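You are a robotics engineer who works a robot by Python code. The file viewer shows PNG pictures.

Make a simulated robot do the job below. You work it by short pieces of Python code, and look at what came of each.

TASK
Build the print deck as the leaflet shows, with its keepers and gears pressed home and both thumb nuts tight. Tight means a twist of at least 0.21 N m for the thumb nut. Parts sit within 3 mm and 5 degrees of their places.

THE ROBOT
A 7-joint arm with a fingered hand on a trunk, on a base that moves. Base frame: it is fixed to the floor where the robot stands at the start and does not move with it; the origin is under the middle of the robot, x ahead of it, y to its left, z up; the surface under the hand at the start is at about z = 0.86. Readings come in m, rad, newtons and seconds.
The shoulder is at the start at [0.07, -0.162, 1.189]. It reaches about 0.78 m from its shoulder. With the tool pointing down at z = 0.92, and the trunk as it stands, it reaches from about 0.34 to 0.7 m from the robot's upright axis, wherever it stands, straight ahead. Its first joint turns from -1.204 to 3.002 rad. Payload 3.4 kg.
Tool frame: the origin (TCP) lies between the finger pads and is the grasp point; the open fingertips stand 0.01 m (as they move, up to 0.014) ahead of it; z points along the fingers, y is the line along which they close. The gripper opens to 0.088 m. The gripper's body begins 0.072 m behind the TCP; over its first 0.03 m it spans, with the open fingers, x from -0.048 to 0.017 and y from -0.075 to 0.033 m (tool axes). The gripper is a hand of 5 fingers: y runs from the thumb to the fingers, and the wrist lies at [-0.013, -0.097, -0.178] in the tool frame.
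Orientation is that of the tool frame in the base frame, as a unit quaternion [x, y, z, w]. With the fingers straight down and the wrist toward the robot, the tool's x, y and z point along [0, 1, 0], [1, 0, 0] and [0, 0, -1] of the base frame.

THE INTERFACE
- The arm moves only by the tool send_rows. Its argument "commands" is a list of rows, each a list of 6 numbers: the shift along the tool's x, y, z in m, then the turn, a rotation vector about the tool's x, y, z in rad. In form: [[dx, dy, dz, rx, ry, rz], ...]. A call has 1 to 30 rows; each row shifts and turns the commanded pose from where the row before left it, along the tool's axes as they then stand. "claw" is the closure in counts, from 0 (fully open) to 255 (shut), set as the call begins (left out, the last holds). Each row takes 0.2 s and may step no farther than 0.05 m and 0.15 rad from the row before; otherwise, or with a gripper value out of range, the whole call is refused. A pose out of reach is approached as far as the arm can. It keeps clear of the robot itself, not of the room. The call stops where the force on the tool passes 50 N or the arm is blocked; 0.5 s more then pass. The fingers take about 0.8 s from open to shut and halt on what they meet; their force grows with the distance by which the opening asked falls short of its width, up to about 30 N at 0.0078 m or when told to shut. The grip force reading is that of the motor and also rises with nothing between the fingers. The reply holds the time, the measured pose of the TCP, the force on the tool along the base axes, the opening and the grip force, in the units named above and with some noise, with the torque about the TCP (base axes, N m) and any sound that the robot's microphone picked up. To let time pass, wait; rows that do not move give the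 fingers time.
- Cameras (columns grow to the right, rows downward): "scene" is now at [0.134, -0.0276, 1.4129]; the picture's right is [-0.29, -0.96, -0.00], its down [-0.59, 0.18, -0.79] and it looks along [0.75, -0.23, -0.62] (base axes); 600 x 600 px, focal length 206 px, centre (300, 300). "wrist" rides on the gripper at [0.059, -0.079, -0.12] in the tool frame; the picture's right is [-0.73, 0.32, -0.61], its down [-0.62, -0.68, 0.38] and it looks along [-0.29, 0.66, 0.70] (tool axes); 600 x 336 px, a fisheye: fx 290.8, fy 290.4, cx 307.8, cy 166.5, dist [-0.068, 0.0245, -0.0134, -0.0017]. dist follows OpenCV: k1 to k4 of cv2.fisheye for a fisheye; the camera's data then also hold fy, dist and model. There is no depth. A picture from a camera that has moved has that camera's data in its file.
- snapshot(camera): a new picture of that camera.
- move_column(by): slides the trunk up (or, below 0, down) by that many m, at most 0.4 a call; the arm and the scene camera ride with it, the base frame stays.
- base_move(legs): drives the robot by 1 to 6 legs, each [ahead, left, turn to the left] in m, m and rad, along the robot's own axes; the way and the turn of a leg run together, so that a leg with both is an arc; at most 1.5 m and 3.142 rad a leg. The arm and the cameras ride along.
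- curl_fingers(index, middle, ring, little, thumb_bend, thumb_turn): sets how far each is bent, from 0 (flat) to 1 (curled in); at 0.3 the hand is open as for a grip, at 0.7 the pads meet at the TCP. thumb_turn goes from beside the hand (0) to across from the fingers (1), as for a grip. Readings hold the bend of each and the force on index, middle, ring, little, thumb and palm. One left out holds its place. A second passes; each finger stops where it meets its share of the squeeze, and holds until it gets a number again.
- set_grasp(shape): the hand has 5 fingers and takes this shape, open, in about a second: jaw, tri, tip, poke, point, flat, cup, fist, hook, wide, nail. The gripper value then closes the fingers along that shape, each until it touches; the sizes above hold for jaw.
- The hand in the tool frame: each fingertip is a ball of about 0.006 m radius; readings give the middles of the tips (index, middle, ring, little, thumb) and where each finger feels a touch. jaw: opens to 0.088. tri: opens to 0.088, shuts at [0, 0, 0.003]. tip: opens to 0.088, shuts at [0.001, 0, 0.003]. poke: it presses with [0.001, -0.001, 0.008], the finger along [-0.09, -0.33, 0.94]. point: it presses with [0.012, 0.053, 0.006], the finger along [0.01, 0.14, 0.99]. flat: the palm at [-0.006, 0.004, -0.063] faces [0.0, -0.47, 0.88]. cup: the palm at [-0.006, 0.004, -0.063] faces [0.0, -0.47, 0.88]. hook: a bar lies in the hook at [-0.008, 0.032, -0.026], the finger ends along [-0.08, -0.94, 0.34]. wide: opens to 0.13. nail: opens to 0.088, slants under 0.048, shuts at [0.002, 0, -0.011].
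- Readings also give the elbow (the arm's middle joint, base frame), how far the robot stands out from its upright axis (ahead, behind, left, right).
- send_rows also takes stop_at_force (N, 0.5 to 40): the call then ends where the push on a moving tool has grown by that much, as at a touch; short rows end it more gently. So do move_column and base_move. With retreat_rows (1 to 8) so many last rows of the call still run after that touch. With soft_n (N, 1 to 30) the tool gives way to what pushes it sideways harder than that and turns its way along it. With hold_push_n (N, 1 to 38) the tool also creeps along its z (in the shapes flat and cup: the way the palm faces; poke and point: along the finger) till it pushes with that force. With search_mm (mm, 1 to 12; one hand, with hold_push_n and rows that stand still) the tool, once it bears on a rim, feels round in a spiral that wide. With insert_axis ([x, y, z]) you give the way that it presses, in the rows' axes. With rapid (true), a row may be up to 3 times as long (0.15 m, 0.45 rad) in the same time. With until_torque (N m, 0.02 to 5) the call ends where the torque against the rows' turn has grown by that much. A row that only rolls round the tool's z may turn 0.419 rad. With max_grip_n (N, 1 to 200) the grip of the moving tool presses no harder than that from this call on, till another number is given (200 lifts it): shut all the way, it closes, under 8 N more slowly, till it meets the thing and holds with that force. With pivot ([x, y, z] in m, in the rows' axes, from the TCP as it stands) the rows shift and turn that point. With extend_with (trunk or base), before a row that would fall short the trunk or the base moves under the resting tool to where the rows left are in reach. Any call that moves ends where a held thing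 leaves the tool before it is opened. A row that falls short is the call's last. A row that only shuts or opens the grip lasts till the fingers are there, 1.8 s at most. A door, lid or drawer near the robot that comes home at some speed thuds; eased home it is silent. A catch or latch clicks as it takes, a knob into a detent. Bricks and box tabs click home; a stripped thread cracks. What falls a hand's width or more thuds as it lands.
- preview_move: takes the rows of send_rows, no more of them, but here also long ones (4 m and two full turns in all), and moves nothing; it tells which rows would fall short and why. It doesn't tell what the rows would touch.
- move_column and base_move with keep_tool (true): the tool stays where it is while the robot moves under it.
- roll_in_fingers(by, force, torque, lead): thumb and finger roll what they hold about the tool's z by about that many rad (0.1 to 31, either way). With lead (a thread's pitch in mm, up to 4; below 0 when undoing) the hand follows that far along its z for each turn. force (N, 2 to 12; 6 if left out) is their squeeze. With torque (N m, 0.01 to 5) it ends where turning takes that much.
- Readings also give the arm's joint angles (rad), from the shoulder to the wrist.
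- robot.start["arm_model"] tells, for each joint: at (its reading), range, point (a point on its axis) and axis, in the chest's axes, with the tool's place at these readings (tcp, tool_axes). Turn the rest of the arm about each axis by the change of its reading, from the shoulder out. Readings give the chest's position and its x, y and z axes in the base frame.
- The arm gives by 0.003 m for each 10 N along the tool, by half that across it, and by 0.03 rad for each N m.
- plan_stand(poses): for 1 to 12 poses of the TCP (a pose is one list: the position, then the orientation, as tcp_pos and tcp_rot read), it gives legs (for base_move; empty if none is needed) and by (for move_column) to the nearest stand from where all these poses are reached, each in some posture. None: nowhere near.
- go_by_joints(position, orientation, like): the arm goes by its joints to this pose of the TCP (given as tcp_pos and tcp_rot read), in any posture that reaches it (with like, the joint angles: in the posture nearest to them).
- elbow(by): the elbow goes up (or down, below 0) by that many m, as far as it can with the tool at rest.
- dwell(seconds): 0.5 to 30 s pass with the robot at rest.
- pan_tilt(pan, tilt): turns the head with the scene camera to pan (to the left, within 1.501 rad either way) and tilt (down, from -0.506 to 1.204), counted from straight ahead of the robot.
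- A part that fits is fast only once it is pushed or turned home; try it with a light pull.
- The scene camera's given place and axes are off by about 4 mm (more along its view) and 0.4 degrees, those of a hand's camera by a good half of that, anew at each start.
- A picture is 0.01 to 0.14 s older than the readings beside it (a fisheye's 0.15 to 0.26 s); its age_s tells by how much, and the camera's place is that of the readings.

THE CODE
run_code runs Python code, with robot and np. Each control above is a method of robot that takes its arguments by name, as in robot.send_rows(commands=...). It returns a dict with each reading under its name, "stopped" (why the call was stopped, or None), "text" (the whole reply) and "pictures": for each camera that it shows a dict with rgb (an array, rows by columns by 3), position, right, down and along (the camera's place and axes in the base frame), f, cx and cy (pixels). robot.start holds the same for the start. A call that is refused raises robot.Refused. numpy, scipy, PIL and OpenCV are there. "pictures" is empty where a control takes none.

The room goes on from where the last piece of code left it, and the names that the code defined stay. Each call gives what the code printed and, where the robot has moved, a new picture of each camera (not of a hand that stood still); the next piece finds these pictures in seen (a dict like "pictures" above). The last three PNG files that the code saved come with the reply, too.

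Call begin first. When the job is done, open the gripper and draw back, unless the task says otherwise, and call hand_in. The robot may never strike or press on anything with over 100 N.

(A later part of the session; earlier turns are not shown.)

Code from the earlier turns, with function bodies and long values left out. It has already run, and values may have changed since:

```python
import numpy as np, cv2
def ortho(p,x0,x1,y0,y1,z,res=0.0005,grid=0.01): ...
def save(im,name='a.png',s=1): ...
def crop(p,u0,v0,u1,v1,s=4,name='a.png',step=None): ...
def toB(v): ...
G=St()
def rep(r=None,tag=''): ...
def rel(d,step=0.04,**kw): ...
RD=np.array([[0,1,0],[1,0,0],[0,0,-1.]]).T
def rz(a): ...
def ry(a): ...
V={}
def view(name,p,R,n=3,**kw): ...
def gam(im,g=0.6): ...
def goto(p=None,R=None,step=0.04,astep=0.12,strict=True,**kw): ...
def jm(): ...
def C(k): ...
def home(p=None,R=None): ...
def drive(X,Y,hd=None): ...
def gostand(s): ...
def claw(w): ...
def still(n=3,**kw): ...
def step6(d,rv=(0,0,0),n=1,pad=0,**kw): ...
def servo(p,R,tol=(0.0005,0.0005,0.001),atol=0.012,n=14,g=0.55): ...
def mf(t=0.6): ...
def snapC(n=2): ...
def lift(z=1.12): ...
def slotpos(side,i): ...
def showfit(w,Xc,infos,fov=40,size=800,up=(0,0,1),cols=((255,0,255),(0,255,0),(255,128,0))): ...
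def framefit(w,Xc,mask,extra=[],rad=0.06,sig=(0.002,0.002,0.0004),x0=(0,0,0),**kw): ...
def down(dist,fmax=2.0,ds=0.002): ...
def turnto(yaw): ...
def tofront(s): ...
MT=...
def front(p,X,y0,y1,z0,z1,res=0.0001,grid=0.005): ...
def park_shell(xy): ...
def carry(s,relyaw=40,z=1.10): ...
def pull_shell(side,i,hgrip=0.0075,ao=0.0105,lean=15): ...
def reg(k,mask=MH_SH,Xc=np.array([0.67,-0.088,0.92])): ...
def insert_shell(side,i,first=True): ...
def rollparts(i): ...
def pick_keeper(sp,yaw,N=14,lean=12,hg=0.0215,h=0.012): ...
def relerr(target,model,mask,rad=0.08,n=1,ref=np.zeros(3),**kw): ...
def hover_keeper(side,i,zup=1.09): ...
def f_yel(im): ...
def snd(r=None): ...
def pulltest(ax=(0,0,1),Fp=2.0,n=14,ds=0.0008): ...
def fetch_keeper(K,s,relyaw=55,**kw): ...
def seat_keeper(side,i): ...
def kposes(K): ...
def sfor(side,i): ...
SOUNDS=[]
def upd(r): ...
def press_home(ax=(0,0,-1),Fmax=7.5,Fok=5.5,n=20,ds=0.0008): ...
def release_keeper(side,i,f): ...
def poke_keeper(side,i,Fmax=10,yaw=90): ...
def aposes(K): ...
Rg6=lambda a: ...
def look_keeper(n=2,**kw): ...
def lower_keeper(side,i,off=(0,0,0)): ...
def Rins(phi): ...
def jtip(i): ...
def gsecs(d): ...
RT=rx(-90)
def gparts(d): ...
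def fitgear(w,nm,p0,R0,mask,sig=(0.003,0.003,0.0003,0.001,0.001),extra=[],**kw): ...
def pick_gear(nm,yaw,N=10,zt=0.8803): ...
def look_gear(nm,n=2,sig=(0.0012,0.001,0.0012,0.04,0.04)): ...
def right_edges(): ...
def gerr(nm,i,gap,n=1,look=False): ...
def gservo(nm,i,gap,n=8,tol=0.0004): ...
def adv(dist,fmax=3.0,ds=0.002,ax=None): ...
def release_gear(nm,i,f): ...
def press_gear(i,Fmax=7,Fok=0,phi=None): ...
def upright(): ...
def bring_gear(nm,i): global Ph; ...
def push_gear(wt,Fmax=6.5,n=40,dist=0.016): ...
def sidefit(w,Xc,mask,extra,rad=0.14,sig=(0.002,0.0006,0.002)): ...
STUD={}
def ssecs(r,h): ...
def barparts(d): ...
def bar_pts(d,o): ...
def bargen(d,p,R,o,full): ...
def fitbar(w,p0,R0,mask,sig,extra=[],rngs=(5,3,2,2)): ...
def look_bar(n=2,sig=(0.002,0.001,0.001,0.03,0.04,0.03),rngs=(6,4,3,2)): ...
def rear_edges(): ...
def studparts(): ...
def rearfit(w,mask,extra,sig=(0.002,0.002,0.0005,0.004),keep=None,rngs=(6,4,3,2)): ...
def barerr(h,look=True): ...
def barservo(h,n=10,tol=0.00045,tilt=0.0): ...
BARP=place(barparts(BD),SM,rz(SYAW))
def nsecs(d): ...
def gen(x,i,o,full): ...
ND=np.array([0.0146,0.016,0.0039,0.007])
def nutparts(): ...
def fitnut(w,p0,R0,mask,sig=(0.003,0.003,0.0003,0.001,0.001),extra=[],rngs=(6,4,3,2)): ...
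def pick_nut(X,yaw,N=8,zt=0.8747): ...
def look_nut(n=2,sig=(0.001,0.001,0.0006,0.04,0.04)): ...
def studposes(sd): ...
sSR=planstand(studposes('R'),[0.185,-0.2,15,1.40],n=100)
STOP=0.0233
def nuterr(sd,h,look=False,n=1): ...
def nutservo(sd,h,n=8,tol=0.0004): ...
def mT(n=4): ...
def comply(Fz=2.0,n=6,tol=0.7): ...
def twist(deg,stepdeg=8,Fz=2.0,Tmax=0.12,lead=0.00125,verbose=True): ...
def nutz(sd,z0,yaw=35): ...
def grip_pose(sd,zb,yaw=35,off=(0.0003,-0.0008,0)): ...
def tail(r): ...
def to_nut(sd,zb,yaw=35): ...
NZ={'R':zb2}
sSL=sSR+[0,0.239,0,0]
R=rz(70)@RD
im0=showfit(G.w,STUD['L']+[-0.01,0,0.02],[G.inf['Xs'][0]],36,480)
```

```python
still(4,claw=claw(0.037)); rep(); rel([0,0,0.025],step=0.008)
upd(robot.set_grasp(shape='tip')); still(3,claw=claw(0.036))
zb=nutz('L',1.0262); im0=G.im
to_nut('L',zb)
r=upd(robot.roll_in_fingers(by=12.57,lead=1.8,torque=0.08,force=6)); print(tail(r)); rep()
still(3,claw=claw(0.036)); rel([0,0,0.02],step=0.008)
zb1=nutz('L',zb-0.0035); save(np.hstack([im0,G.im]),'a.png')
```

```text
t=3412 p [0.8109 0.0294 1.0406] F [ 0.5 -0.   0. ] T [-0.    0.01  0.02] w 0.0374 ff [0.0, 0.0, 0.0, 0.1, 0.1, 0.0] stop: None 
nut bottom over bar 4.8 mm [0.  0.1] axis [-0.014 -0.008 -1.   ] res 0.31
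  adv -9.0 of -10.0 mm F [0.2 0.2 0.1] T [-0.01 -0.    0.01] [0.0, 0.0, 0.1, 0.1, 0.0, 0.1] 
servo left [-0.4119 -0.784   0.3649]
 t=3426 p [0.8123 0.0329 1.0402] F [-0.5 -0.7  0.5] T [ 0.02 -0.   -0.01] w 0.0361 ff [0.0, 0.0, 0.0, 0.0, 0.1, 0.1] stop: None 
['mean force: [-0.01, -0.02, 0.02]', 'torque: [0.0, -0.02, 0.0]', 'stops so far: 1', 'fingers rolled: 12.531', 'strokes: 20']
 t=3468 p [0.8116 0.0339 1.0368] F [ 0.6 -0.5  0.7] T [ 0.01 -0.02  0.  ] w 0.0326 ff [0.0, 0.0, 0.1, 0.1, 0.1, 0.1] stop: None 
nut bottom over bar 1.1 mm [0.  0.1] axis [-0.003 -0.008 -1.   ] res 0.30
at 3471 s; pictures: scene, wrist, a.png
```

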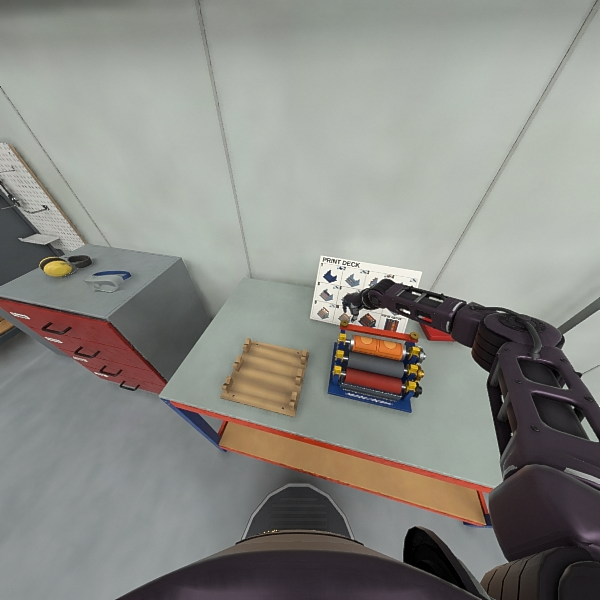

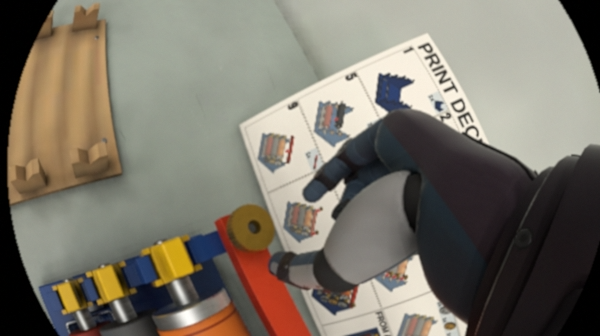

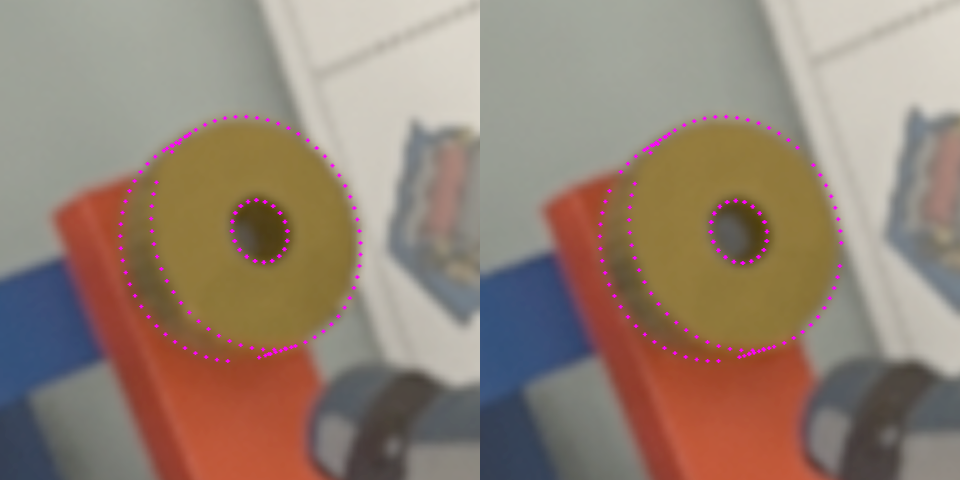

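```python
to_nut('L',zb1)
r=upd(robot.roll_in_fingers(by=14,lead=1.8,torque=0.08,force=6)); print(tail(r)); rep()
still(3,claw=claw(0.036)); rel([0,0,0.02],step=0.008)
NZ['L']=nutz('L',zb1-0.0015); save(G.im,'a.png'); print(NZ,SOUNDS[-2:])
```

```text
adv -10.1 of -10.0 mm F [ 0.2 -0.1 -0.4] T [-0.04 -0.03  0.01] [0.0, 0.0, 0.0, 0.0, 0.0, 0.0] 
 t=3478 p [0.812  0.0323 1.0372] F [-0.4 -0.4 -0.2] T [-0.    0.04  0.03] w 0.0342 ff [0.0, 0.0, 0.0, 0.0, 0.0, 0.0] stop: None 
['mean force: [0.25, -0.21, 0.02]', 'torque: [0.0, 0.0, 0.0]', 'stops so far: 1', 'fingers rolled: 5.568', 'strokes: 8', 'stopped: the twist at the wrist rose to the torque asked for']
 t=3496 p [0.8114 0.0312 1.0367] F [-0.1 -0.1 -1.2] T [0. 0. 0.] w 0.0338 ff [0.1, 0.0, 0.1, 0.0, 0.0, 0.0] stop: the twist at the wrist rose to the torque asked for 
nut bottom over bar -0.3 mm [0.  0.1] axis [-0.007 -0.005 -1.   ] res 0.35
{'R': np.float64(1.0204973622181852), 'L': np.float64(1.0210002044225959)} [(2896.4, 'heard: snap'), (2996.0, 'heard: snap')]
at 3499 s; pictures: scene, wrist, a.png
```

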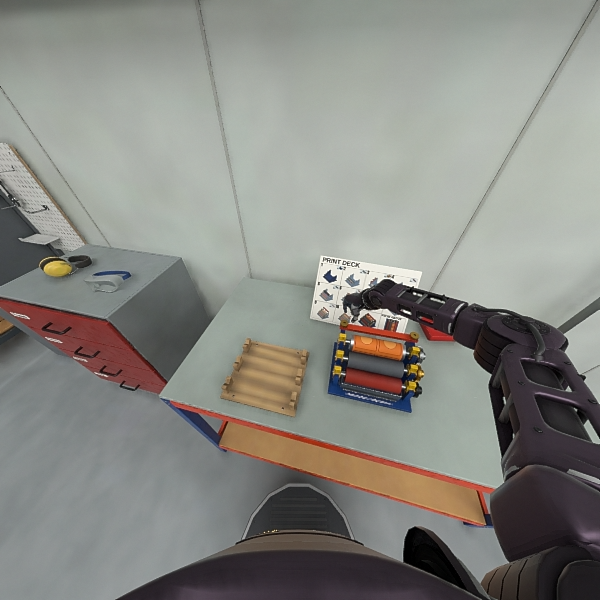

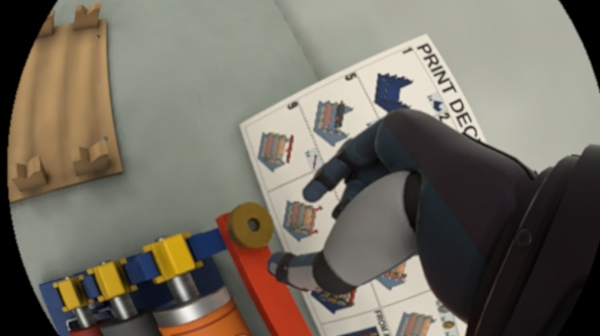

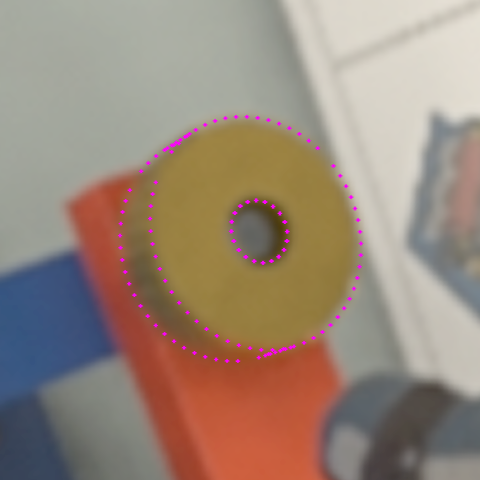

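```python
def Tz(n=4):
    v=[toB(G.last['torque'])[2]]
    for k in range(n-1): v.append(toB(upd(robot.snapshot(camera='scene')).get('torque',G.last['torque']))[2] if False else toB(still(1)['torque'])[2])
    return float(np.mean(v))
def tighten(sd,target=0.28,N=22,yaw=70,maxdeg=68,stepdeg=3):
    upd(robot.set_grasp(shape='tri')); still(3,claw=claw(0.036))
    R=rz(yaw)@RD; goto(STUD[sd]+[0,0,0.06],R,step=0.02)
    P,R=grip_pose(sd,1.0208,yaw,off=(0.0004,-0.001,0)); goto(P+[0,0,0.015],R,step=0.012); servo(P+[0,0,0.012],R,tol=(.001,.001,.002),n=3); adv(-0.010,ax=(0,0,1)); servo(P,R,tol=(.0008,.0008,.0008),n=5)
    T0=Tz(10); print('T0 %.3f'%T0)
    still(8,claw=255,max_grip_n=N); comply(Fz=0.5,n=5); rep(); print(G.last['touch'])
    F=mf(0.5); n0=len(SOUNDS); T=Tz(4)-T0; done=0
    while done<maxdeg:
        st=stepdeg if T<0.2 else stepdeg/2; done+=st
        a=np.array([0,0,-np.radians(st)]); d=np.clip(np.r_[np.where(np.abs(F[:2])>0.8,F[:2]*0.00025,0),(F[2]-0.5)*0.0001],-0.0006,0.0006)
        r=step6(d,a,n=1,pad=3); F=toB(r.get('mean force',r['contact_force'])); T=Tz(3 if T<0.2 else 8)-T0; ft=G.last['fingertips']
        print('%.1f: T %.3f F(%.1f %.1f %.1f)'%(done,T,*F),G.last['finger forces'][:2],G.last['finger forces'][4],'x',ft[0][0],ft[1][0],ft[4][0],'z',ft[4][2])
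        if T>target or len(SOUNDS)>n0 or r['stopped'] or abs(ft[4][0])>0.013: break
    G.T=Tz(12)-T0; print('held torque %.3f'%G.T); G.w=snapC(1)
    return done
done=tighten('L'); crop(gam(G.w['rgb'],0.7),230,150,370,300,s=5,name='a.png')
```

```text
adv -8.5 of -10.0 mm F [0.1 0.1 0.1] T [ 0.01 -0.03  0.  ] [0.1, 0.0, 0.0, 0.0, 0.0, 0.1] 
T0 0.006
 t=3515 p [0.8124 0.0321 1.0356] F [ 0.1 -0.1 -0.1] T [-0.01  0.01 -0.01] w 0.0211 ff [8.3, 7.0, 0.1, 0.0, 14.1, 0.1] stop: None 
[[0.0059, 0.0137, 0.0044], [-0.0058, 0.0126, 0.0032], None, None, [0.0003, -0.0153, 0.0023]]
3.0: T -0.003 F(-1.3 0.6 0.1) [11.4, 9.4] 20.5 x 0.0078 -0.0068 -0.0002 z 0.0018
6.0: T 0.101 F(0.8 1.4 0.1) [12.0, 9.7] 19.8 x 0.0078 -0.0086 -0.0011 z 0.0022
9.0: T 0.131 F(0.2 0.3 0.2) [11.4, 9.3] 20.1 x 0.0078 -0.0076 -0.0011 z 0.0022
12.0: T 0.137 F(2.1 0.8 0.3) [12.7, 10.1] 20.5 x 0.0078 -0.0085 -0.0002 z 0.0019
15.0: T 0.164 F(-1.2 -0.5 -0.1) [11.5, 8.5] 21.4 x 0.0078 -0.008 -0.0003 z 0.0028
18.0: T 0.164 F(0.5 -2.5 -0.1) [12.5, 9.5] 21.8 x 0.0069 -0.0068 0.0007 z 0.0036
21.0: T 0.164 F(-0.6 -0.3 -0.3) [13.3, 9.6] 20.9 x 0.0069 -0.0068 -0.0001 z 0.0027
24.0: T 0.187 F(0.1 0.2 -0.1) [13.0, 9.7] 20.9 x 0.0069 -0.0075 -0.0001 z 0.0024
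27.0: T 0.197 F(0.2 -0.1 0.1) [13.0, 9.7] 20.9 x 0.0069 -0.0075 -0.0001 z 0.0024
30.0: T 0.137 F(0.0 0.2 0.1) [13.2, 10.7] 21.4 x 0.0069 -0.007 -0.0006 z 0.0022
33.0: T 0.207 F(-0.9 0.2 -0.1) [14.0, 10.6] 21.7 x 0.0069 -0.0067 -0.0016 z 0.0016
34.5: T 0.213 F(0.6 0.3 0.6) [14.3, 10.5] 21.2 x 0.0069 -0.0073 0.0004 z 0.0035
36.0: T 0.245 F(1.4 0.2 1.7) [15.0, 10.6] 22.4 x 0.0069 -0.0073 0.0017 z 0.0024
37.5: T 0.182 F(1.0 -0.4 2.3) [12.3, 9.8] 21.9 x 0.009 -0.0073 0.0017 z 0.0024
40.5: T 0.221 F(1.4 -1.0 2.4) [15.6, 8.5] 21.1 x 0.0077 -0.0085 0.0002 z 0.0023
42.0: T 0.248 F(-1.8 -0.1 0.1) [16.0, 8.3] 22.9 x 0.0077 -0.0085 0.0002 z 0.0023
43.5: T 0.238 F(-2.9 -0.6 0.1) [15.6, 8.9] 23.4 x 0.0081 -0.0092 0.0002 z 0.0023
45.0: T 0.222 F(-0.9 0.0 -0.1) [16.3, 9.9] 23.0 x 0.0081 -0.0092 -0.001 z 0.0016
46.5: T 0.243 F(-0.5 0.4 -0.4) [17.0, 10.6] 22.9 x 0.0081 -0.0083 -0.001 z 0.0016
48.0: T 0.259 F(-0.2 0.2 -0.2) [17.4, 10.9] 22.8 x 0.009 -0.0072 0.0009 z 0.0024
49.5: T 0.287 F(0.4 -0.7 -0.0) [17.6, 10.6] 22.7 x 0.009 -0.0072 0.0009 z 0.0024
held torque 0.275
at 3568 s; pictures: scene, wrist, a.png
```

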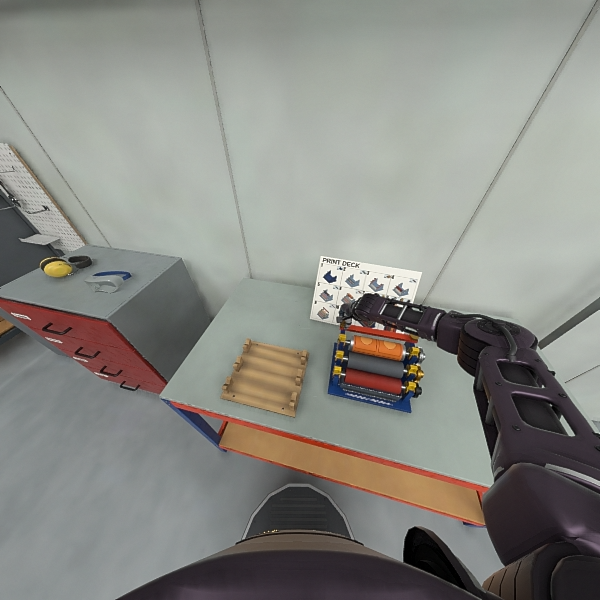

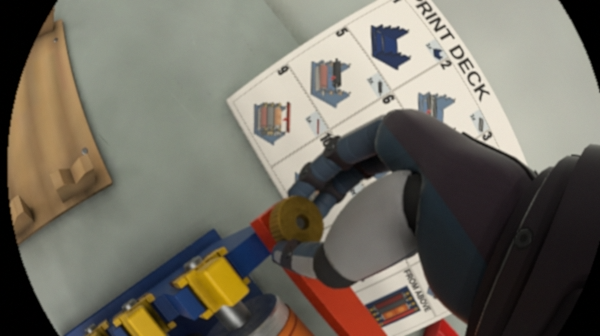

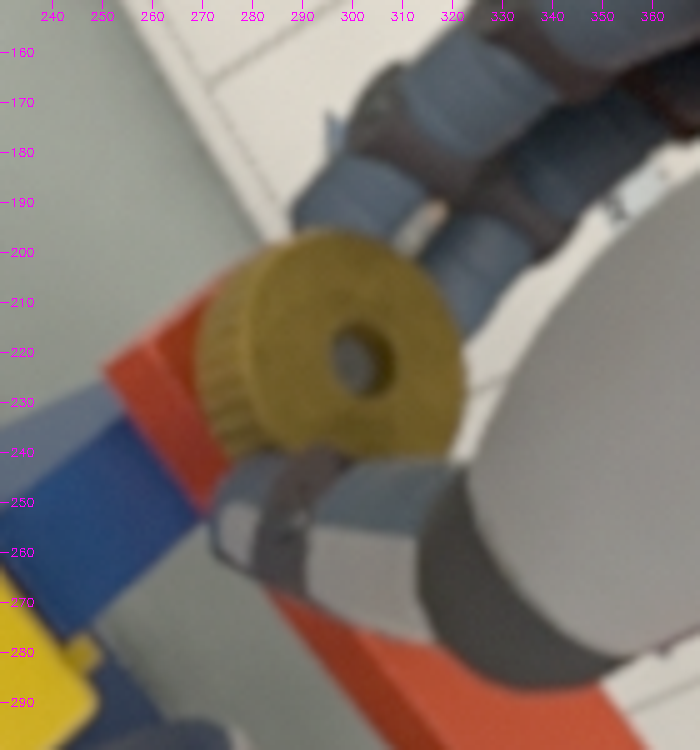

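```python
still(5,claw=claw(0.037)); rep(); adv(0.025,ax=(0,0,1),fmax=4,ds=0.005); lift(1.11)
goto([0.72,0.0,1.12],rz(50)@RD); gostand(sSR); jm()
goto(STUD['R']+[0,0,0.11],rz(70)@RD)
done=tighten('R'); crop(gam(G.w['rgb'],0.7),230,150,370,300,s=5,name='a.png')
```

```text
t=3570 p [0.8132 0.0318 1.0359] F [ 0.4 -0.3 -0.3] T [0.02 0.03 0.01] w 0.0379 ff [0.0, 0.1, 0.1, 0.1, 0.0, 0.1] stop: None 
  adv 25.6 of 25.0 mm F [ 0.1 -0.3  0.1] T [ 0.01 -0.01  0.02] [0.0, 0.1, 0.1, 0.0, 0.0, 0.0] 
q [ 1.524  0.976 -1.841  1.782  1.292 -0.639  0.284] margin 0.64 stand [ 0.158 -0.183 12.605  1.393]
  adv -8.7 of -10.0 mm F [-0.1 -0.6 -0.1] T [0.   0.02 0.01] [0.0, 0.1, 0.0, 0.1, 0.0, 0.1] 
servo left [-0.3192  1.5693 -0.    ]
T0 -0.001
 t=3597 p [ 0.8131 -0.2083  1.0354] F [ 0.9 -0.6 -0.4] T [ 0.01 -0.01  0.04] w 0.0195 ff [11.2, 8.5, 0.0, 0.0, 21.0, 0.1] stop: None 
[[0.0066, 0.013, 0.0035], [-0.0061, 0.0116, 0.0029], None, None, [0.0019, -0.016, 0.0016]]
3.0: T 0.154 F(-0.2 0.2 0.1) [13.0, 7.9] 20.4 x 0.0059 -0.0089 -0.0006 z 0.0021
6.0: T 0.171 F(-2.9 0.9 -0.7) [13.1, 8.0] 20.7 x 0.0059 -0.0089 -0.0006 z 0.0021
9.0: T 0.161 F(-2.5 0.9 -0.9) [13.0, 8.1] 20.9 x 0.0059 -0.0089 -0.0006 z 0.0021
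12.0: T 0.198 F(-1.9 1.1 -1.2) [12.6, 9.1] 21.4 x 0.0059 -0.0085 -0.0022 z 0.0019
15.0: T 0.211 F(-0.6 0.5 -1.1) [12.1, 8.8] 20.3 x 0.0059 -0.0093 -0.0022 z 0.0019
16.5: T 0.190 F(-1.1 0.5 -0.4) [12.0, 9.5] 19.5 x 0.0059 -0.009 -0.0009 z 0.002
19.5: T 0.188 F(0.5 1.5 0.0) [12.6, 10.8] 19.4 x 0.0059 -0.009 -0.0015 z 0.003
22.5: T 0.214 F(0.3 1.2 -0.0) [12.8, 10.2] 19.8 x 0.0059 -0.009 -0.0012 z 0.002
24.0: T 0.240 F(0.5 0.3 -0.1) [12.4, 10.2] 20.2 x 0.0059 -0.009 -0.0012 z 0.002
25.5: T 0.187 F(0.5 0.1 -0.5) [13.2, 13.6] 20.9 x 0.0059 -0.006 -0.0012 z 0.002
28.5: T 0.221 F(2.5 -1.2 -0.1) [13.5, 13.4] 20.8 x 0.0059 -0.006 -0.0012 z 0.002
30.0: T 0.224 F(1.9 -0.9 0.2) [12.4, 9.4] 20.6 x 0.0059 -0.0088 -0.0001 z 0.0022
31.5: T 0.110 F(-1.3 -0.6 0.1) [12.0, 10.9] 22.1 x 0.0079 -0.0056 -0.0002 z 0.0032
34.5: T 0.178 F(-0.0 -0.6 0.2) [14.1, 11.9] 22.7 x 0.0066 -0.0056 0.0001 z 0.0016
37.5: T 0.278 F(1.0 -0.1 2.3) [14.5, 11.3] 23.3 x 0.0066 -0.0068 -0.0003 z 0.0019
39.0: T 0.269 F(0.9 1.2 1.8) [14.9, 11.1] 22.5 x 0.0066 -0.0068 0.0002 z 0.0018
40.5: T 0.286 F(1.1 0.8 2.4) [14.9, 11.5] 22.9 x 0.0066 -0.0068 0.0008 z 0.0023
held torque 0.266
at 3640 s; pictures: scene, wrist, a.png
```

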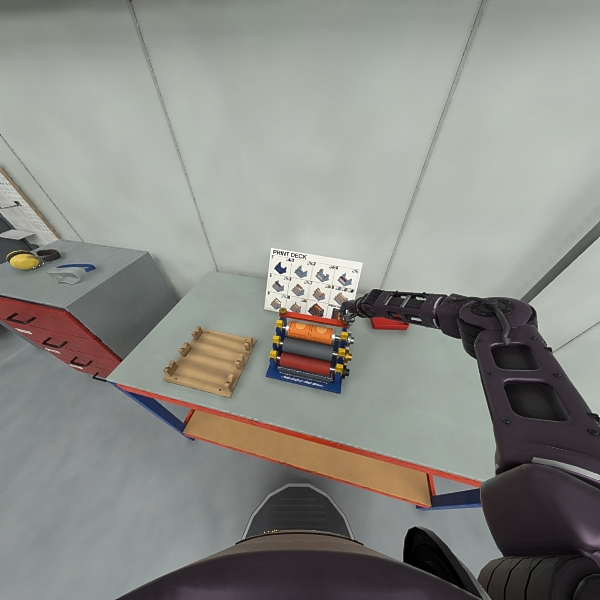

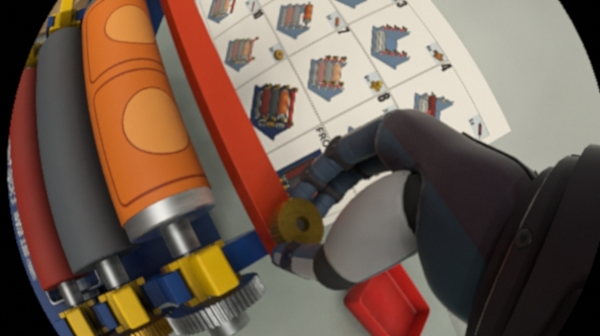

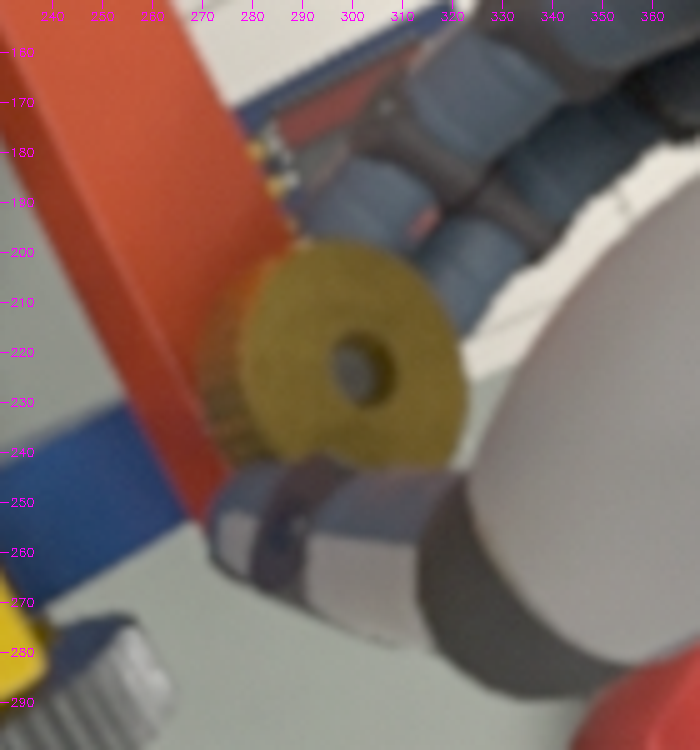

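```python
for k in range(3):
    step6([0,0,0.0001],[0,0,-np.radians(1.5)],pad=3); T=Tz(8); print(round(T,3))
    if T>0.285: break
print('held',Tz(12))
still(5,claw=claw(0.037)); rep(); adv(0.025,ax=(0,0,1),fmax=4,ds=0.005); lift(1.11); print(SOUNDS)
upd(robot.set_grasp(shape='tip')); still(3,claw=claw(0.03))
goto([0.70,-0.25,1.13],rz(25)@RD); gostand([0.09,0.05,-10,1.39])
Rq=ry(-28)@RD
goto([0.60,-0.25,1.10],Rq); view('z1',[0.61,-0.265,0.99],Rq); jm()
goto([0.58,-0.25,1.02],Rq); drive(0.09,0.25); view('z2',[0.61,-0.03,0.99],Rq); jm()
ims=[]
for k,sd in (('z2','L'),('z1','R')):
    w=C(k); ims.append(showfit(w,slotpos(sd,1)+[0.02,0,0.005],[],40,700))
save(np.hstack(ims),'a.png')
```

```text
0.268
0.256
0.183
held 0.1291666666666667
 t=3655 p [ 0.8131 -0.2072  1.0366] F [-0.2  0.  -0.7] T [0.01 0.04 0.03] w 0.0379 ff [0.0, 0.0, 0.0, 0.1, 0.1, 0.0] stop: None 
  adv 22.7 of 25.0 mm F [-0.2  0.   0.2] T [ 0.01  0.01 -0.05] [0.1, 0.1, 0.0, 0.0, 0.1, 0.1] 
[(2423.7, 'heard: snap'), (2585.7, 'heard: snap'), (2758.3, 'heard: snap'), (2762.7, 'heard: pop'), (2826.4, 'heard: snap'), (2896.4, 'heard: snap'), (2996.0, 'heard: snap')]
q [ 0.918  0.92  -1.676  1.539 -0.592 -0.562  2.032] margin 0.56 stand [ 0.088  0.046 -9.454  1.39 ]
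q [ 0.93   0.894 -1.709  1.614 -0.531 -0.656  1.974] margin 0.66 stand [ 0.094  0.256 -9.339  1.392]
at 3673 s; pictures: scene, wrist, a.png
```

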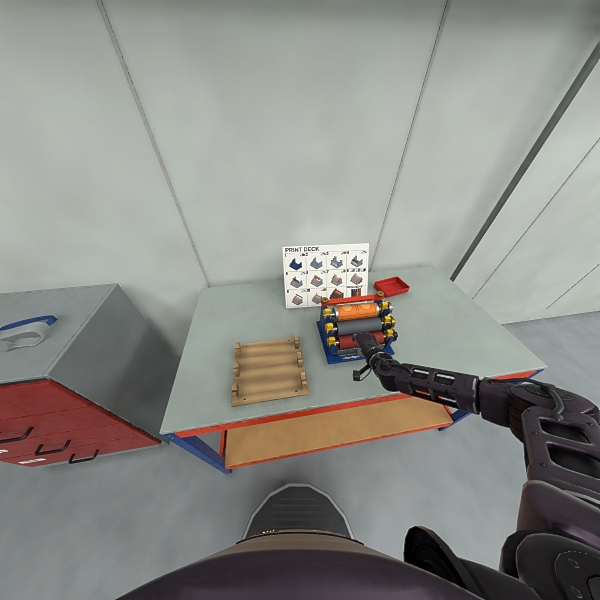

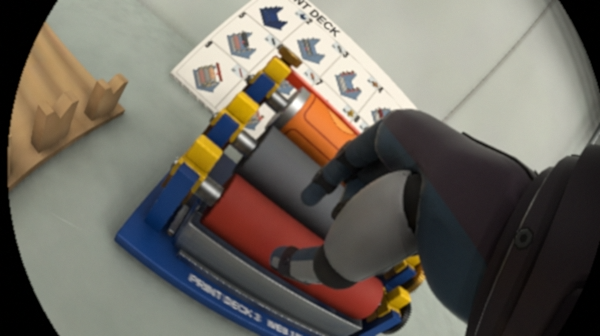

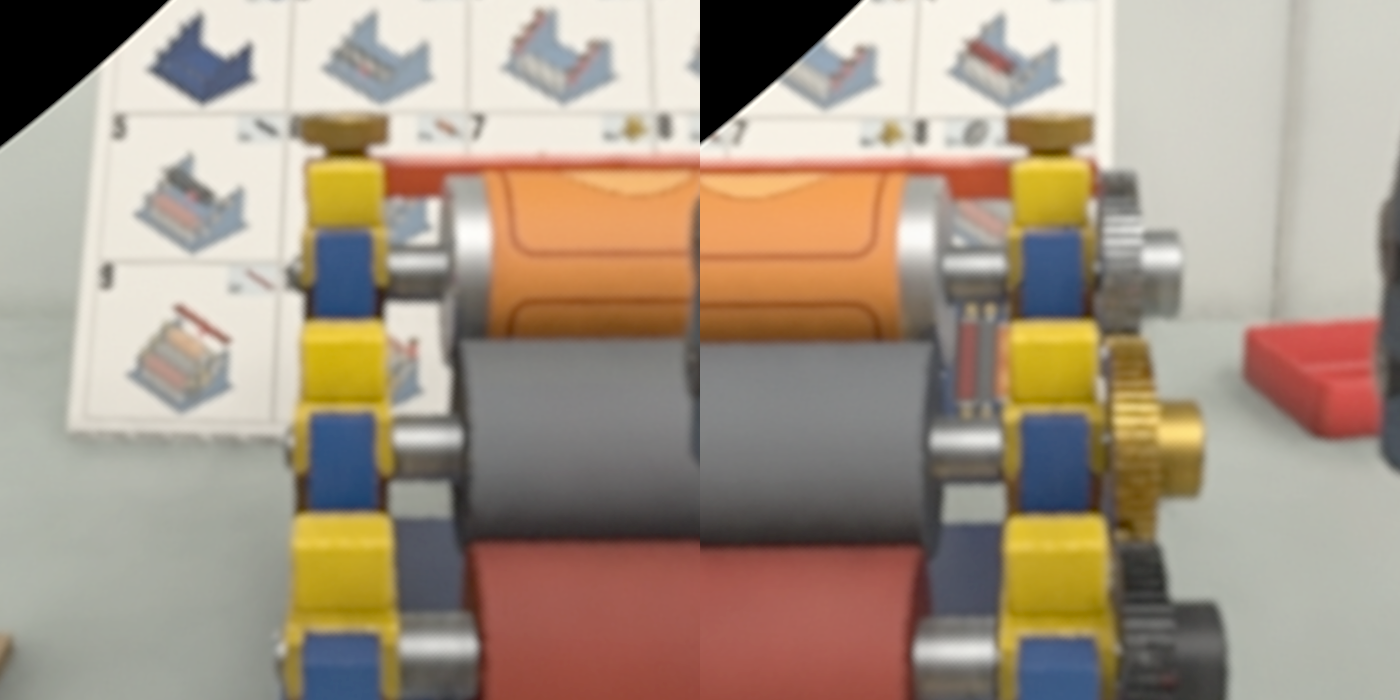

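```python
goto([0.58,-0.02,1.11],ry(-10)@RD,strict=False); home(); jm()
carry(sSR,relyaw=45)
goto(STUD['R']+[0,0,0.11],rz(70)@RD)
done=tighten('R',target=0.27,N=28,maxdeg=40,stepdeg=2); crop(gam(G.w['rgb'],0.7),230,150,370,300,s=5,name='a.png')
```

```text
q [ 1.614  1.011 -1.955  2.047  0.761 -1.011  1.351] margin 0.4 stand [ 0.094  0.256 -9.339  1.386]
q [ 1.681  0.956 -2.066  1.84   1.419 -0.522  0.161] margin 0.5 stand [ 0.154 -0.172 13.579  1.396]
  adv -9.0 of -10.0 mm F [-0.   0.5 -0.1] T [ 0.01 -0.03  0.01] [0.1, 0.0, 0.0, 0.0, 0.0, 0.0] 
T0 -0.009
 t=3705 p [ 0.8161 -0.2071  1.0349] F [ 3.3 -1.4  0.7] T [-0.04 -0.04 -0.12] w 0.0145 ff [12.6, 14.4, 0.0, 0.0, 25.3, 0.0] stop: None 
[[0.0116, 0.0105, 0.0029], [-0.004, 0.0096, 0.0028], None, None, [0.0006, -0.0163, 0.0016]]
2.0: T -0.051 F(6.7 -3.2 0.2) [16.8, 5.4] 20.8 x 0.0131 -0.0071 -0.0034 z 0.0007
4.0: T 0.116 F(8.0 -1.2 0.0) [18.4, 4.1] 24.3 x 0.0069 -0.0083 -0.0016 z 0.0008
6.0: T 0.036 F(12.9 -6.7 0.1) [15.4, 0.6] 21.4 x 0.004 -0.0084 -0.0008 z 0.0005
8.0: T 0.066 F(11.2 -6.1 0.1) [15.5, 0.0] 20.8 x 0.004 -0.0084 -0.0009 z 0.0008
10.0: T -0.041 F(11.7 -4.7 -0.2) [19.9, 0.0] 23.3 x 0.0074 -0.0079 -0.0009 z 0.0008
12.0: T -0.021 F(10.8 -4.1 -0.2) [18.9, 0.1] 23.9 x 0.0066 -0.0079 -0.0019 z 0.001
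14.0: T -0.024 F(9.7 -3.4 0.2) [20.4, 0.0] 25.2 x 0.0082 -0.0081 -0.001 z 0.0019
16.0: T -0.001 F(9.9 -2.9 0.6) [20.0, 0.0] 25.3 x 0.0082 -0.0081 -0.001 z 0.0019
18.0: T -0.114 F(17.3 -0.3 0.1) [15.6, 0.0] 0.1 x 0.0067 -0.0087 0.0012 z -0.0058
held torque -0.108
at 3727 s; pictures: scene, wrist, a.png
```

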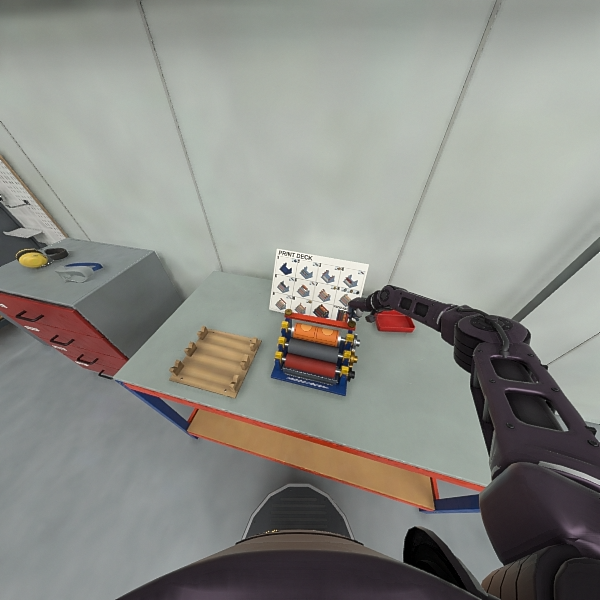

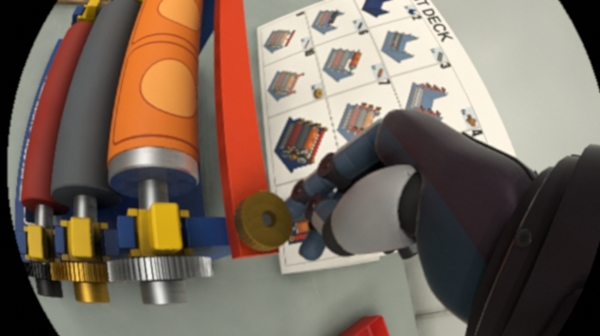

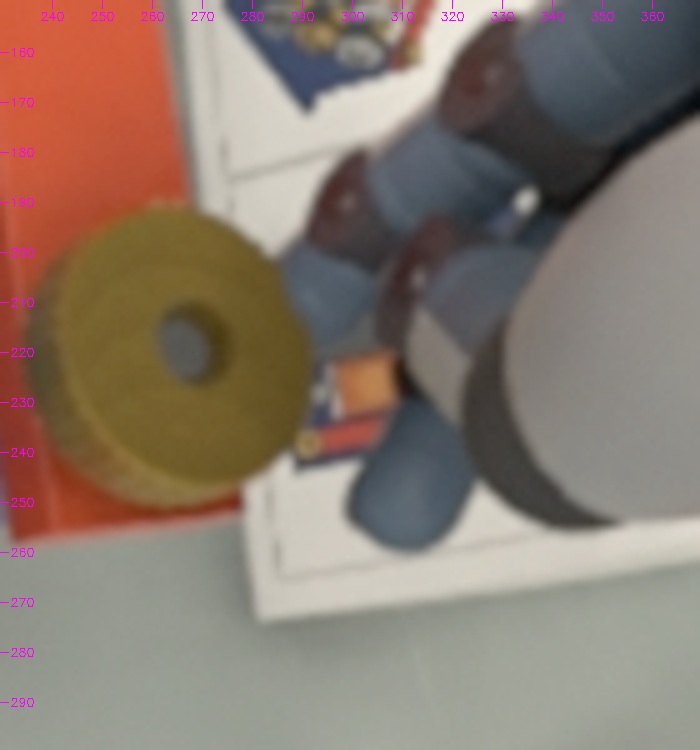

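```python
step6([0.007,0,0.001],n=2); rep(); still(4,claw=claw(0.037),max_grip_n=20); rep(); adv(0.03,ax=(0,0,1),fmax=5,ds=0.005); print(SOUNDS[-2:])
upd(robot.set_grasp(shape='tip')); still(3,claw=claw(0.036))
z=nutz('R',1.0207); save(G.im,'a.png')
w=snapC(2); dx,inf=framefit(w,slotpos('R',2),MT,extra=G.placed+sum(G.gears.values(),[])+BARP,rad=0.2,sig=(0.003,0.003,0.0006))
```

```text
t=3728 p [ 0.8337 -0.2107  1.0391] F [ 5.8  4.4 -1.5] T [ 0.02 -0.05 -0.07] w 0.0001 ff [7.5, 0.1, 0.0, 0.0, 0.0, 0.0] stop: None 
 t=3734 p [ 0.8347 -0.2128  1.0396] F [ 2.7  0.2 -0.4] T [-0.02 -0.02  0.  ] w 0.0138 ff [0.0, 0.1, 0.1, 0.0, 0.0, 0.0] stop: None 
  adv 30.3 of 30.0 mm F [ 0.   0.1 -0.2] T [-0.01  0.01 -0.03] [0.1, 0.0, 0.0, 0.0, 0.1, 0.0] 
[(2896.4, 'heard: snap'), (2996.0, 'heard: snap')]
nut bottom over bar -0.3 mm [ 0.1 -0. ] axis [-0.021 -0.    -1.   ] res 0.42
frame shift [ 0.44 -0.17  0.12] sd [0.11 0.08 0.43] res 0.40 n 237
at 3742 s; pictures: scene, wrist, a.png
```

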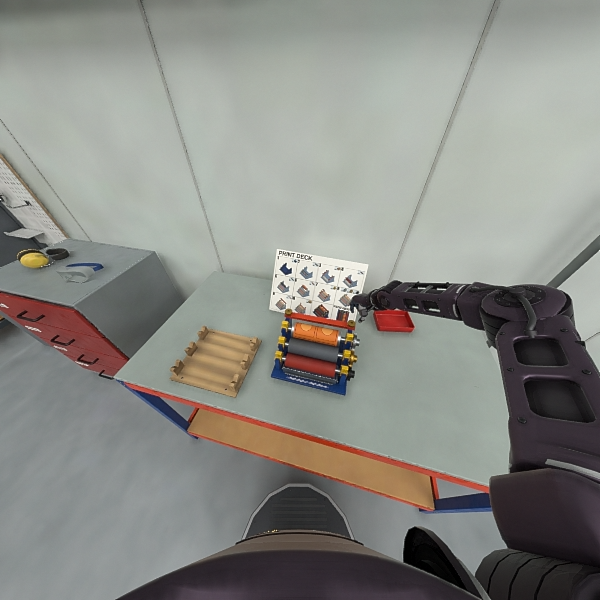

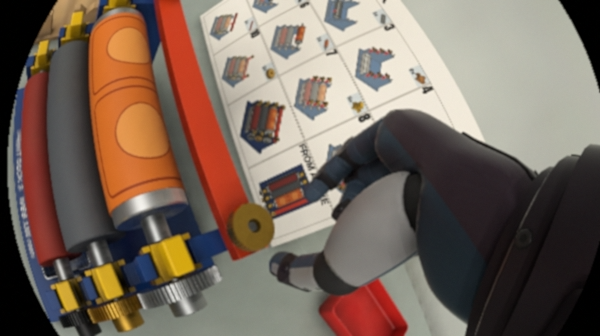

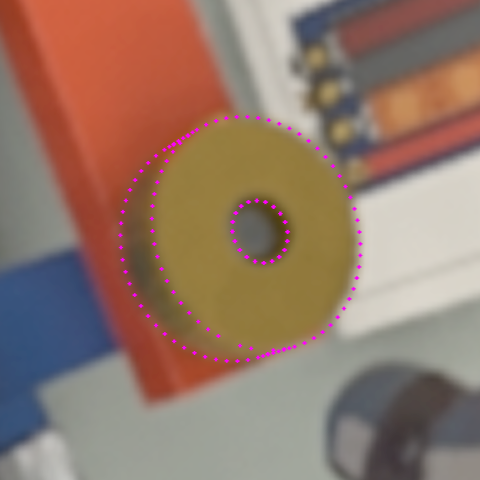

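```python
def tighten2(sd,target=0.265,N=21,yaw=70,maxdeg=40,stepdeg=2.5):
    upd(robot.set_grasp(shape='tri')); still(3,claw=claw(0.036),max_grip_n=N)
    R=rz(yaw)@RD; goto(STUD[sd]+[0,0,0.06],R,step=0.02)
    P,R=grip_pose(sd,1.0208,yaw,off=(0.0004,-0.001,0)); goto(P+[0,0,0.015],R,step=0.012); servo(P+[0,0,0.012],R,tol=(.001,.001,.002),n=3); adv(-0.010,ax=(0,0,1)); servo(P,R,tol=(.0008,.0008,.0008),n=5)
    T0=Tz(8); still(8,claw=255,max_grip_n=8); comply(Fz=0.3,n=4); print('T0 %.3f'%T0,G.last['touch'])
    still(4,claw=255,max_grip_n=N); F=mf(0.5); rep(); n0=len(SOUNDS); T=Tz(3)-T0; done=0; print('start T %.3f'%T)
    while done<maxdeg and np.linalg.norm(F[:2])<5:
        done+=stepdeg; a=np.array([0,0,-np.radians(stepdeg)])
        r=step6(np.clip(np.r_[np.where(np.abs(F[:2])>1.2,F[:2]*0.00012,0),0],-0.0003,0.0003),a,n=1,pad=3); F=toB(r.get('mean force',r['contact_force'])); T=Tz(3 if T<0.18 else 5)-T0; ft=G.last['fingertips']
        print('%.1f: T %.3f F(%.1f %.1f %.1f)'%(done,T,*F),G.last['finger forces'][:2],G.last['finger forces'][4],'x',ft[0][0],ft[1][0],ft[4][0])
        if T>target or len(SOUNDS)>n0 or r['stopped']: break
    G.T=Tz(8)-T0; print('held torque %.3f'%G.T)
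    still(5,claw=claw(0.037)); rep(); adv(0.025,ax=(0,0,1),fmax=4,ds=0.005)
tighten2('R')
```

```text
servo left [-0.012  -1.3982 -0.    ]
  adv -9.8 of -10.0 mm F [-0.1 -0.2  0.4] T [ 0.01 -0.01  0.  ] [0.0, 0.1, 0.0, 0.1, 0.1, 0.1] 
T0 -0.010 [[0.008, 0.0121, 0.0029], [-0.0058, 0.0121, 0.0024], None, None, [0.0019, -0.0158, 0.0022]]
 t=3761 p [ 0.8135 -0.207   1.0357] F [-1.8 -0.6  0. ] T [0.   0.   0.04] w 0.0194 ff [7.9, 5.7, 0.0, 0.0, 14.3, 0.0] stop: None 
start T 0.033
2.5: T 0.077 F(-1.4 -0.2 -0.1) [11.5, 9.8] 20.4 x 0.0072 -0.0068 -0.0008
5.0: T 0.143 F(-1.2 -0.1 -0.2) [11.8, 8.8] 20.6 x 0.0072 -0.0077 -0.0005
7.5: T 0.153 F(-1.0 -1.7 0.9) [10.9, 9.4] 21.1 x 0.0068 -0.0077 -0.0013
10.0: T 0.180 F(-0.5 -1.1 0.1) [11.7, 9.6] 20.6 x 0.0068 -0.0077 -0.0013
12.5: T 0.214 F(0.6 0.1 0.2) [12.1, 9.2] 20.0 x 0.0068 -0.0077 -0.0003
15.0: T 0.210 F(0.6 -0.5 1.4) [12.2, 9.3] 20.3 x 0.0068 -0.0077 -0.0003
17.5: T 0.188 F(0.8 0.2 0.5) [12.3, 10.8] 20.6 x 0.0068 -0.0077 -0.0003
20.0: T 0.194 F(-0.3 0.1 -0.2) [13.6, 10.5] 21.0 x 0.0068 -0.0077 -0.0006
22.5: T 0.212 F(0.3 -0.5 -0.2) [13.5, 10.4] 21.3 x 0.0068 -0.0077 -0.0006
25.0: T 0.238 F(0.4 -0.2 0.0) [13.0, 10.5] 20.9 x 0.0068 -0.0077 -0.0006
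27.5: T 0.234 F(0.6 -0.4 -0.2) [12.8, 10.5] 21.0 x 0.0068 -0.0077 -0.0006
30.0: T 0.262 F(0.3 -0.5 -0.0) [12.8, 10.3] 21.0 x 0.0068 -0.0077 0.0009
32.5: T 0.254 F(1.3 -0.8 0.0) [11.6, 10.4] 20.8 x 0.0068 -0.0077 0.0009
35.0: T 0.244 F(0.9 -1.7 0.8) [11.3, 9.1] 21.5 x 0.0077 -0.0072 0.0006
37.5: T 0.240 F(1.1 -2.8 0.6) [14.2, 8.1] 21.3 x 0.0093 -0.0089 0.0007
40.0: T 0.178 F(0.6 -1.4 0.2) [14.8, 9.7] 20.9 x 0.0088 -0.0085 0.0007
held torque 0.125
 t=3798 p [ 0.8144 -0.2086  1.035 ] F [-0.1 -0.9 -0.8] T [-0.03  0.01 -0.01] w 0.0367 ff [0.0, 0.0, 0.0, 0.1, 0.0, 0.0] stop: None 
  adv 24.5 of 25.0 mm F [-0.2  0.1  0.1] T [ 0.01  0.04 -0.03] [0.0, 0.0, 0.0, 0.0, 0.0, 0.1]
at 3800 s; pictures: scene, wrist
```

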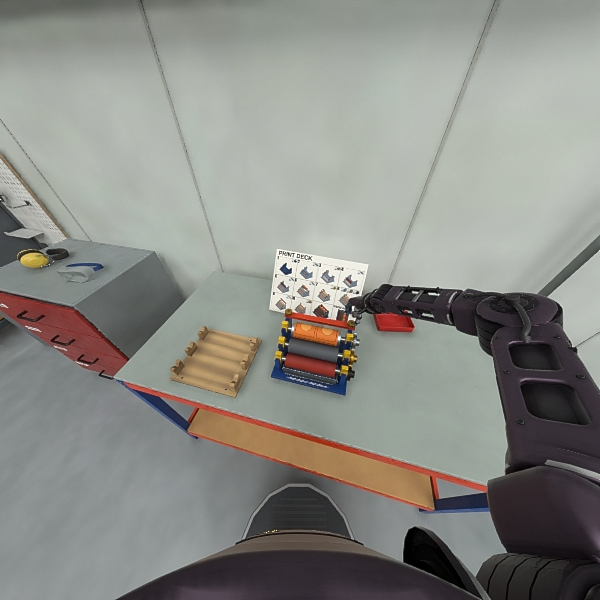

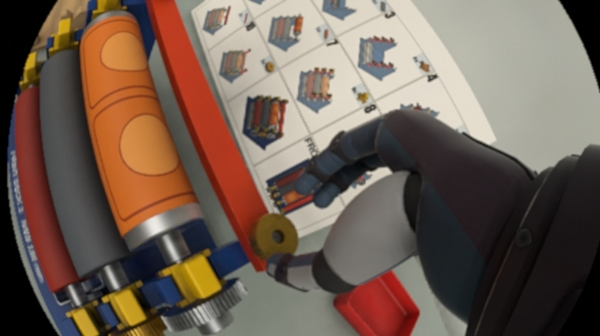

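```python
upd(robot.set_grasp(shape='tip')); still(3,claw=claw(0.036),max_grip_n=200)
R=rz(45)@RD; goto(STUD['R']+[0,0,0.062]-R@[0.012,0,0],R,step=0.015); V['nr0']=snapC(12)
to_nut('R',1.0208,yaw=45)
r=upd(robot.roll_in_fingers(by=1.5,lead=1.8,torque=0.29,force=10)); print(tail(r)); rep(); print(G.last['fingertips'])
still(3,claw=claw(0.037)); adv(0.022,ax=(0,0,1),fmax=4,ds=0.005)
goto(STUD['R']+[0,0,0.062]-R@[0.012,0,0],R,step=0.015); V['nr1']=snapC(12)
def nuttop(w,sd):
    p,_=fitnut(w,np.r_[STUD[sd][:2],1.0208],RT,MT,sig=(0.002,0.002,0.0001,0.001,0.001))
    im=ortho(w,p[0]-0.016,p[0]+0.016,p[1]-0.016,p[1]+0.016,p[2]+ND[1],res=0.00008,grid=0).astype(np.float32).mean(2)
    return np.clip(128+(im-cv2.GaussianBlur(im,(0,0),25))*14,0,255).astype(np.uint8)
save(np.hstack([nuttop(V[k],'R') for k in ('nr0','nr1')]),'a.png')
```

```text
servo left [-0.9352  0.0322  0.9   ]
  adv -8.4 of -10.0 mm F [ 0.2 -0.3  0.3] T [0.02 0.02 0.01] [0.0, 0.1, 0.0, 0.1, 0.0, 0.1] 
 t=3811 p [ 0.812  -0.2077  1.0346] F [ 0.2 -0.2 -0.6] T [ 0.01 -0.02  0.  ] w 0.0354 ff [0.0, 0.0, 0.1, 0.1, 0.0, 0.0] stop: None 
['mean force: [0.44, 0.22, 0.05]', 'torque: [0.01, 0.0, -0.01]', 'stops so far: 1', 'fingers rolled: 0.716', 'strokes: 2', 'stopped: the wrist has no room to roll']
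 t=3824 p [ 0.8114 -0.2071  1.035 ] F [ 0.4  1.1 -0.1] T [ 0.01  0.   -0.01] w 0.0243 ff [5.7, 0.0, 0.1, 0.0, 5.1, 0.0] stop: the wrist has no room to roll 
[[-0.0003, 0.0179, 0.004], [-0.0073, -0.002, -0.0479], [-0.0208, -0.0043, -0.054], [-0.031, -0.0054, -0.0595], [-0.0003, -0.0202, 0.0018]]
  adv 23.5 of 22.0 mm F [ 0.1 -0.3  0. ] T [-0.02 -0.03  0.01] [0.0, 0.1, 0.1, 0.1, 0.0, 0.0]
at 3829 s; pictures: scene, wrist, a.png
```

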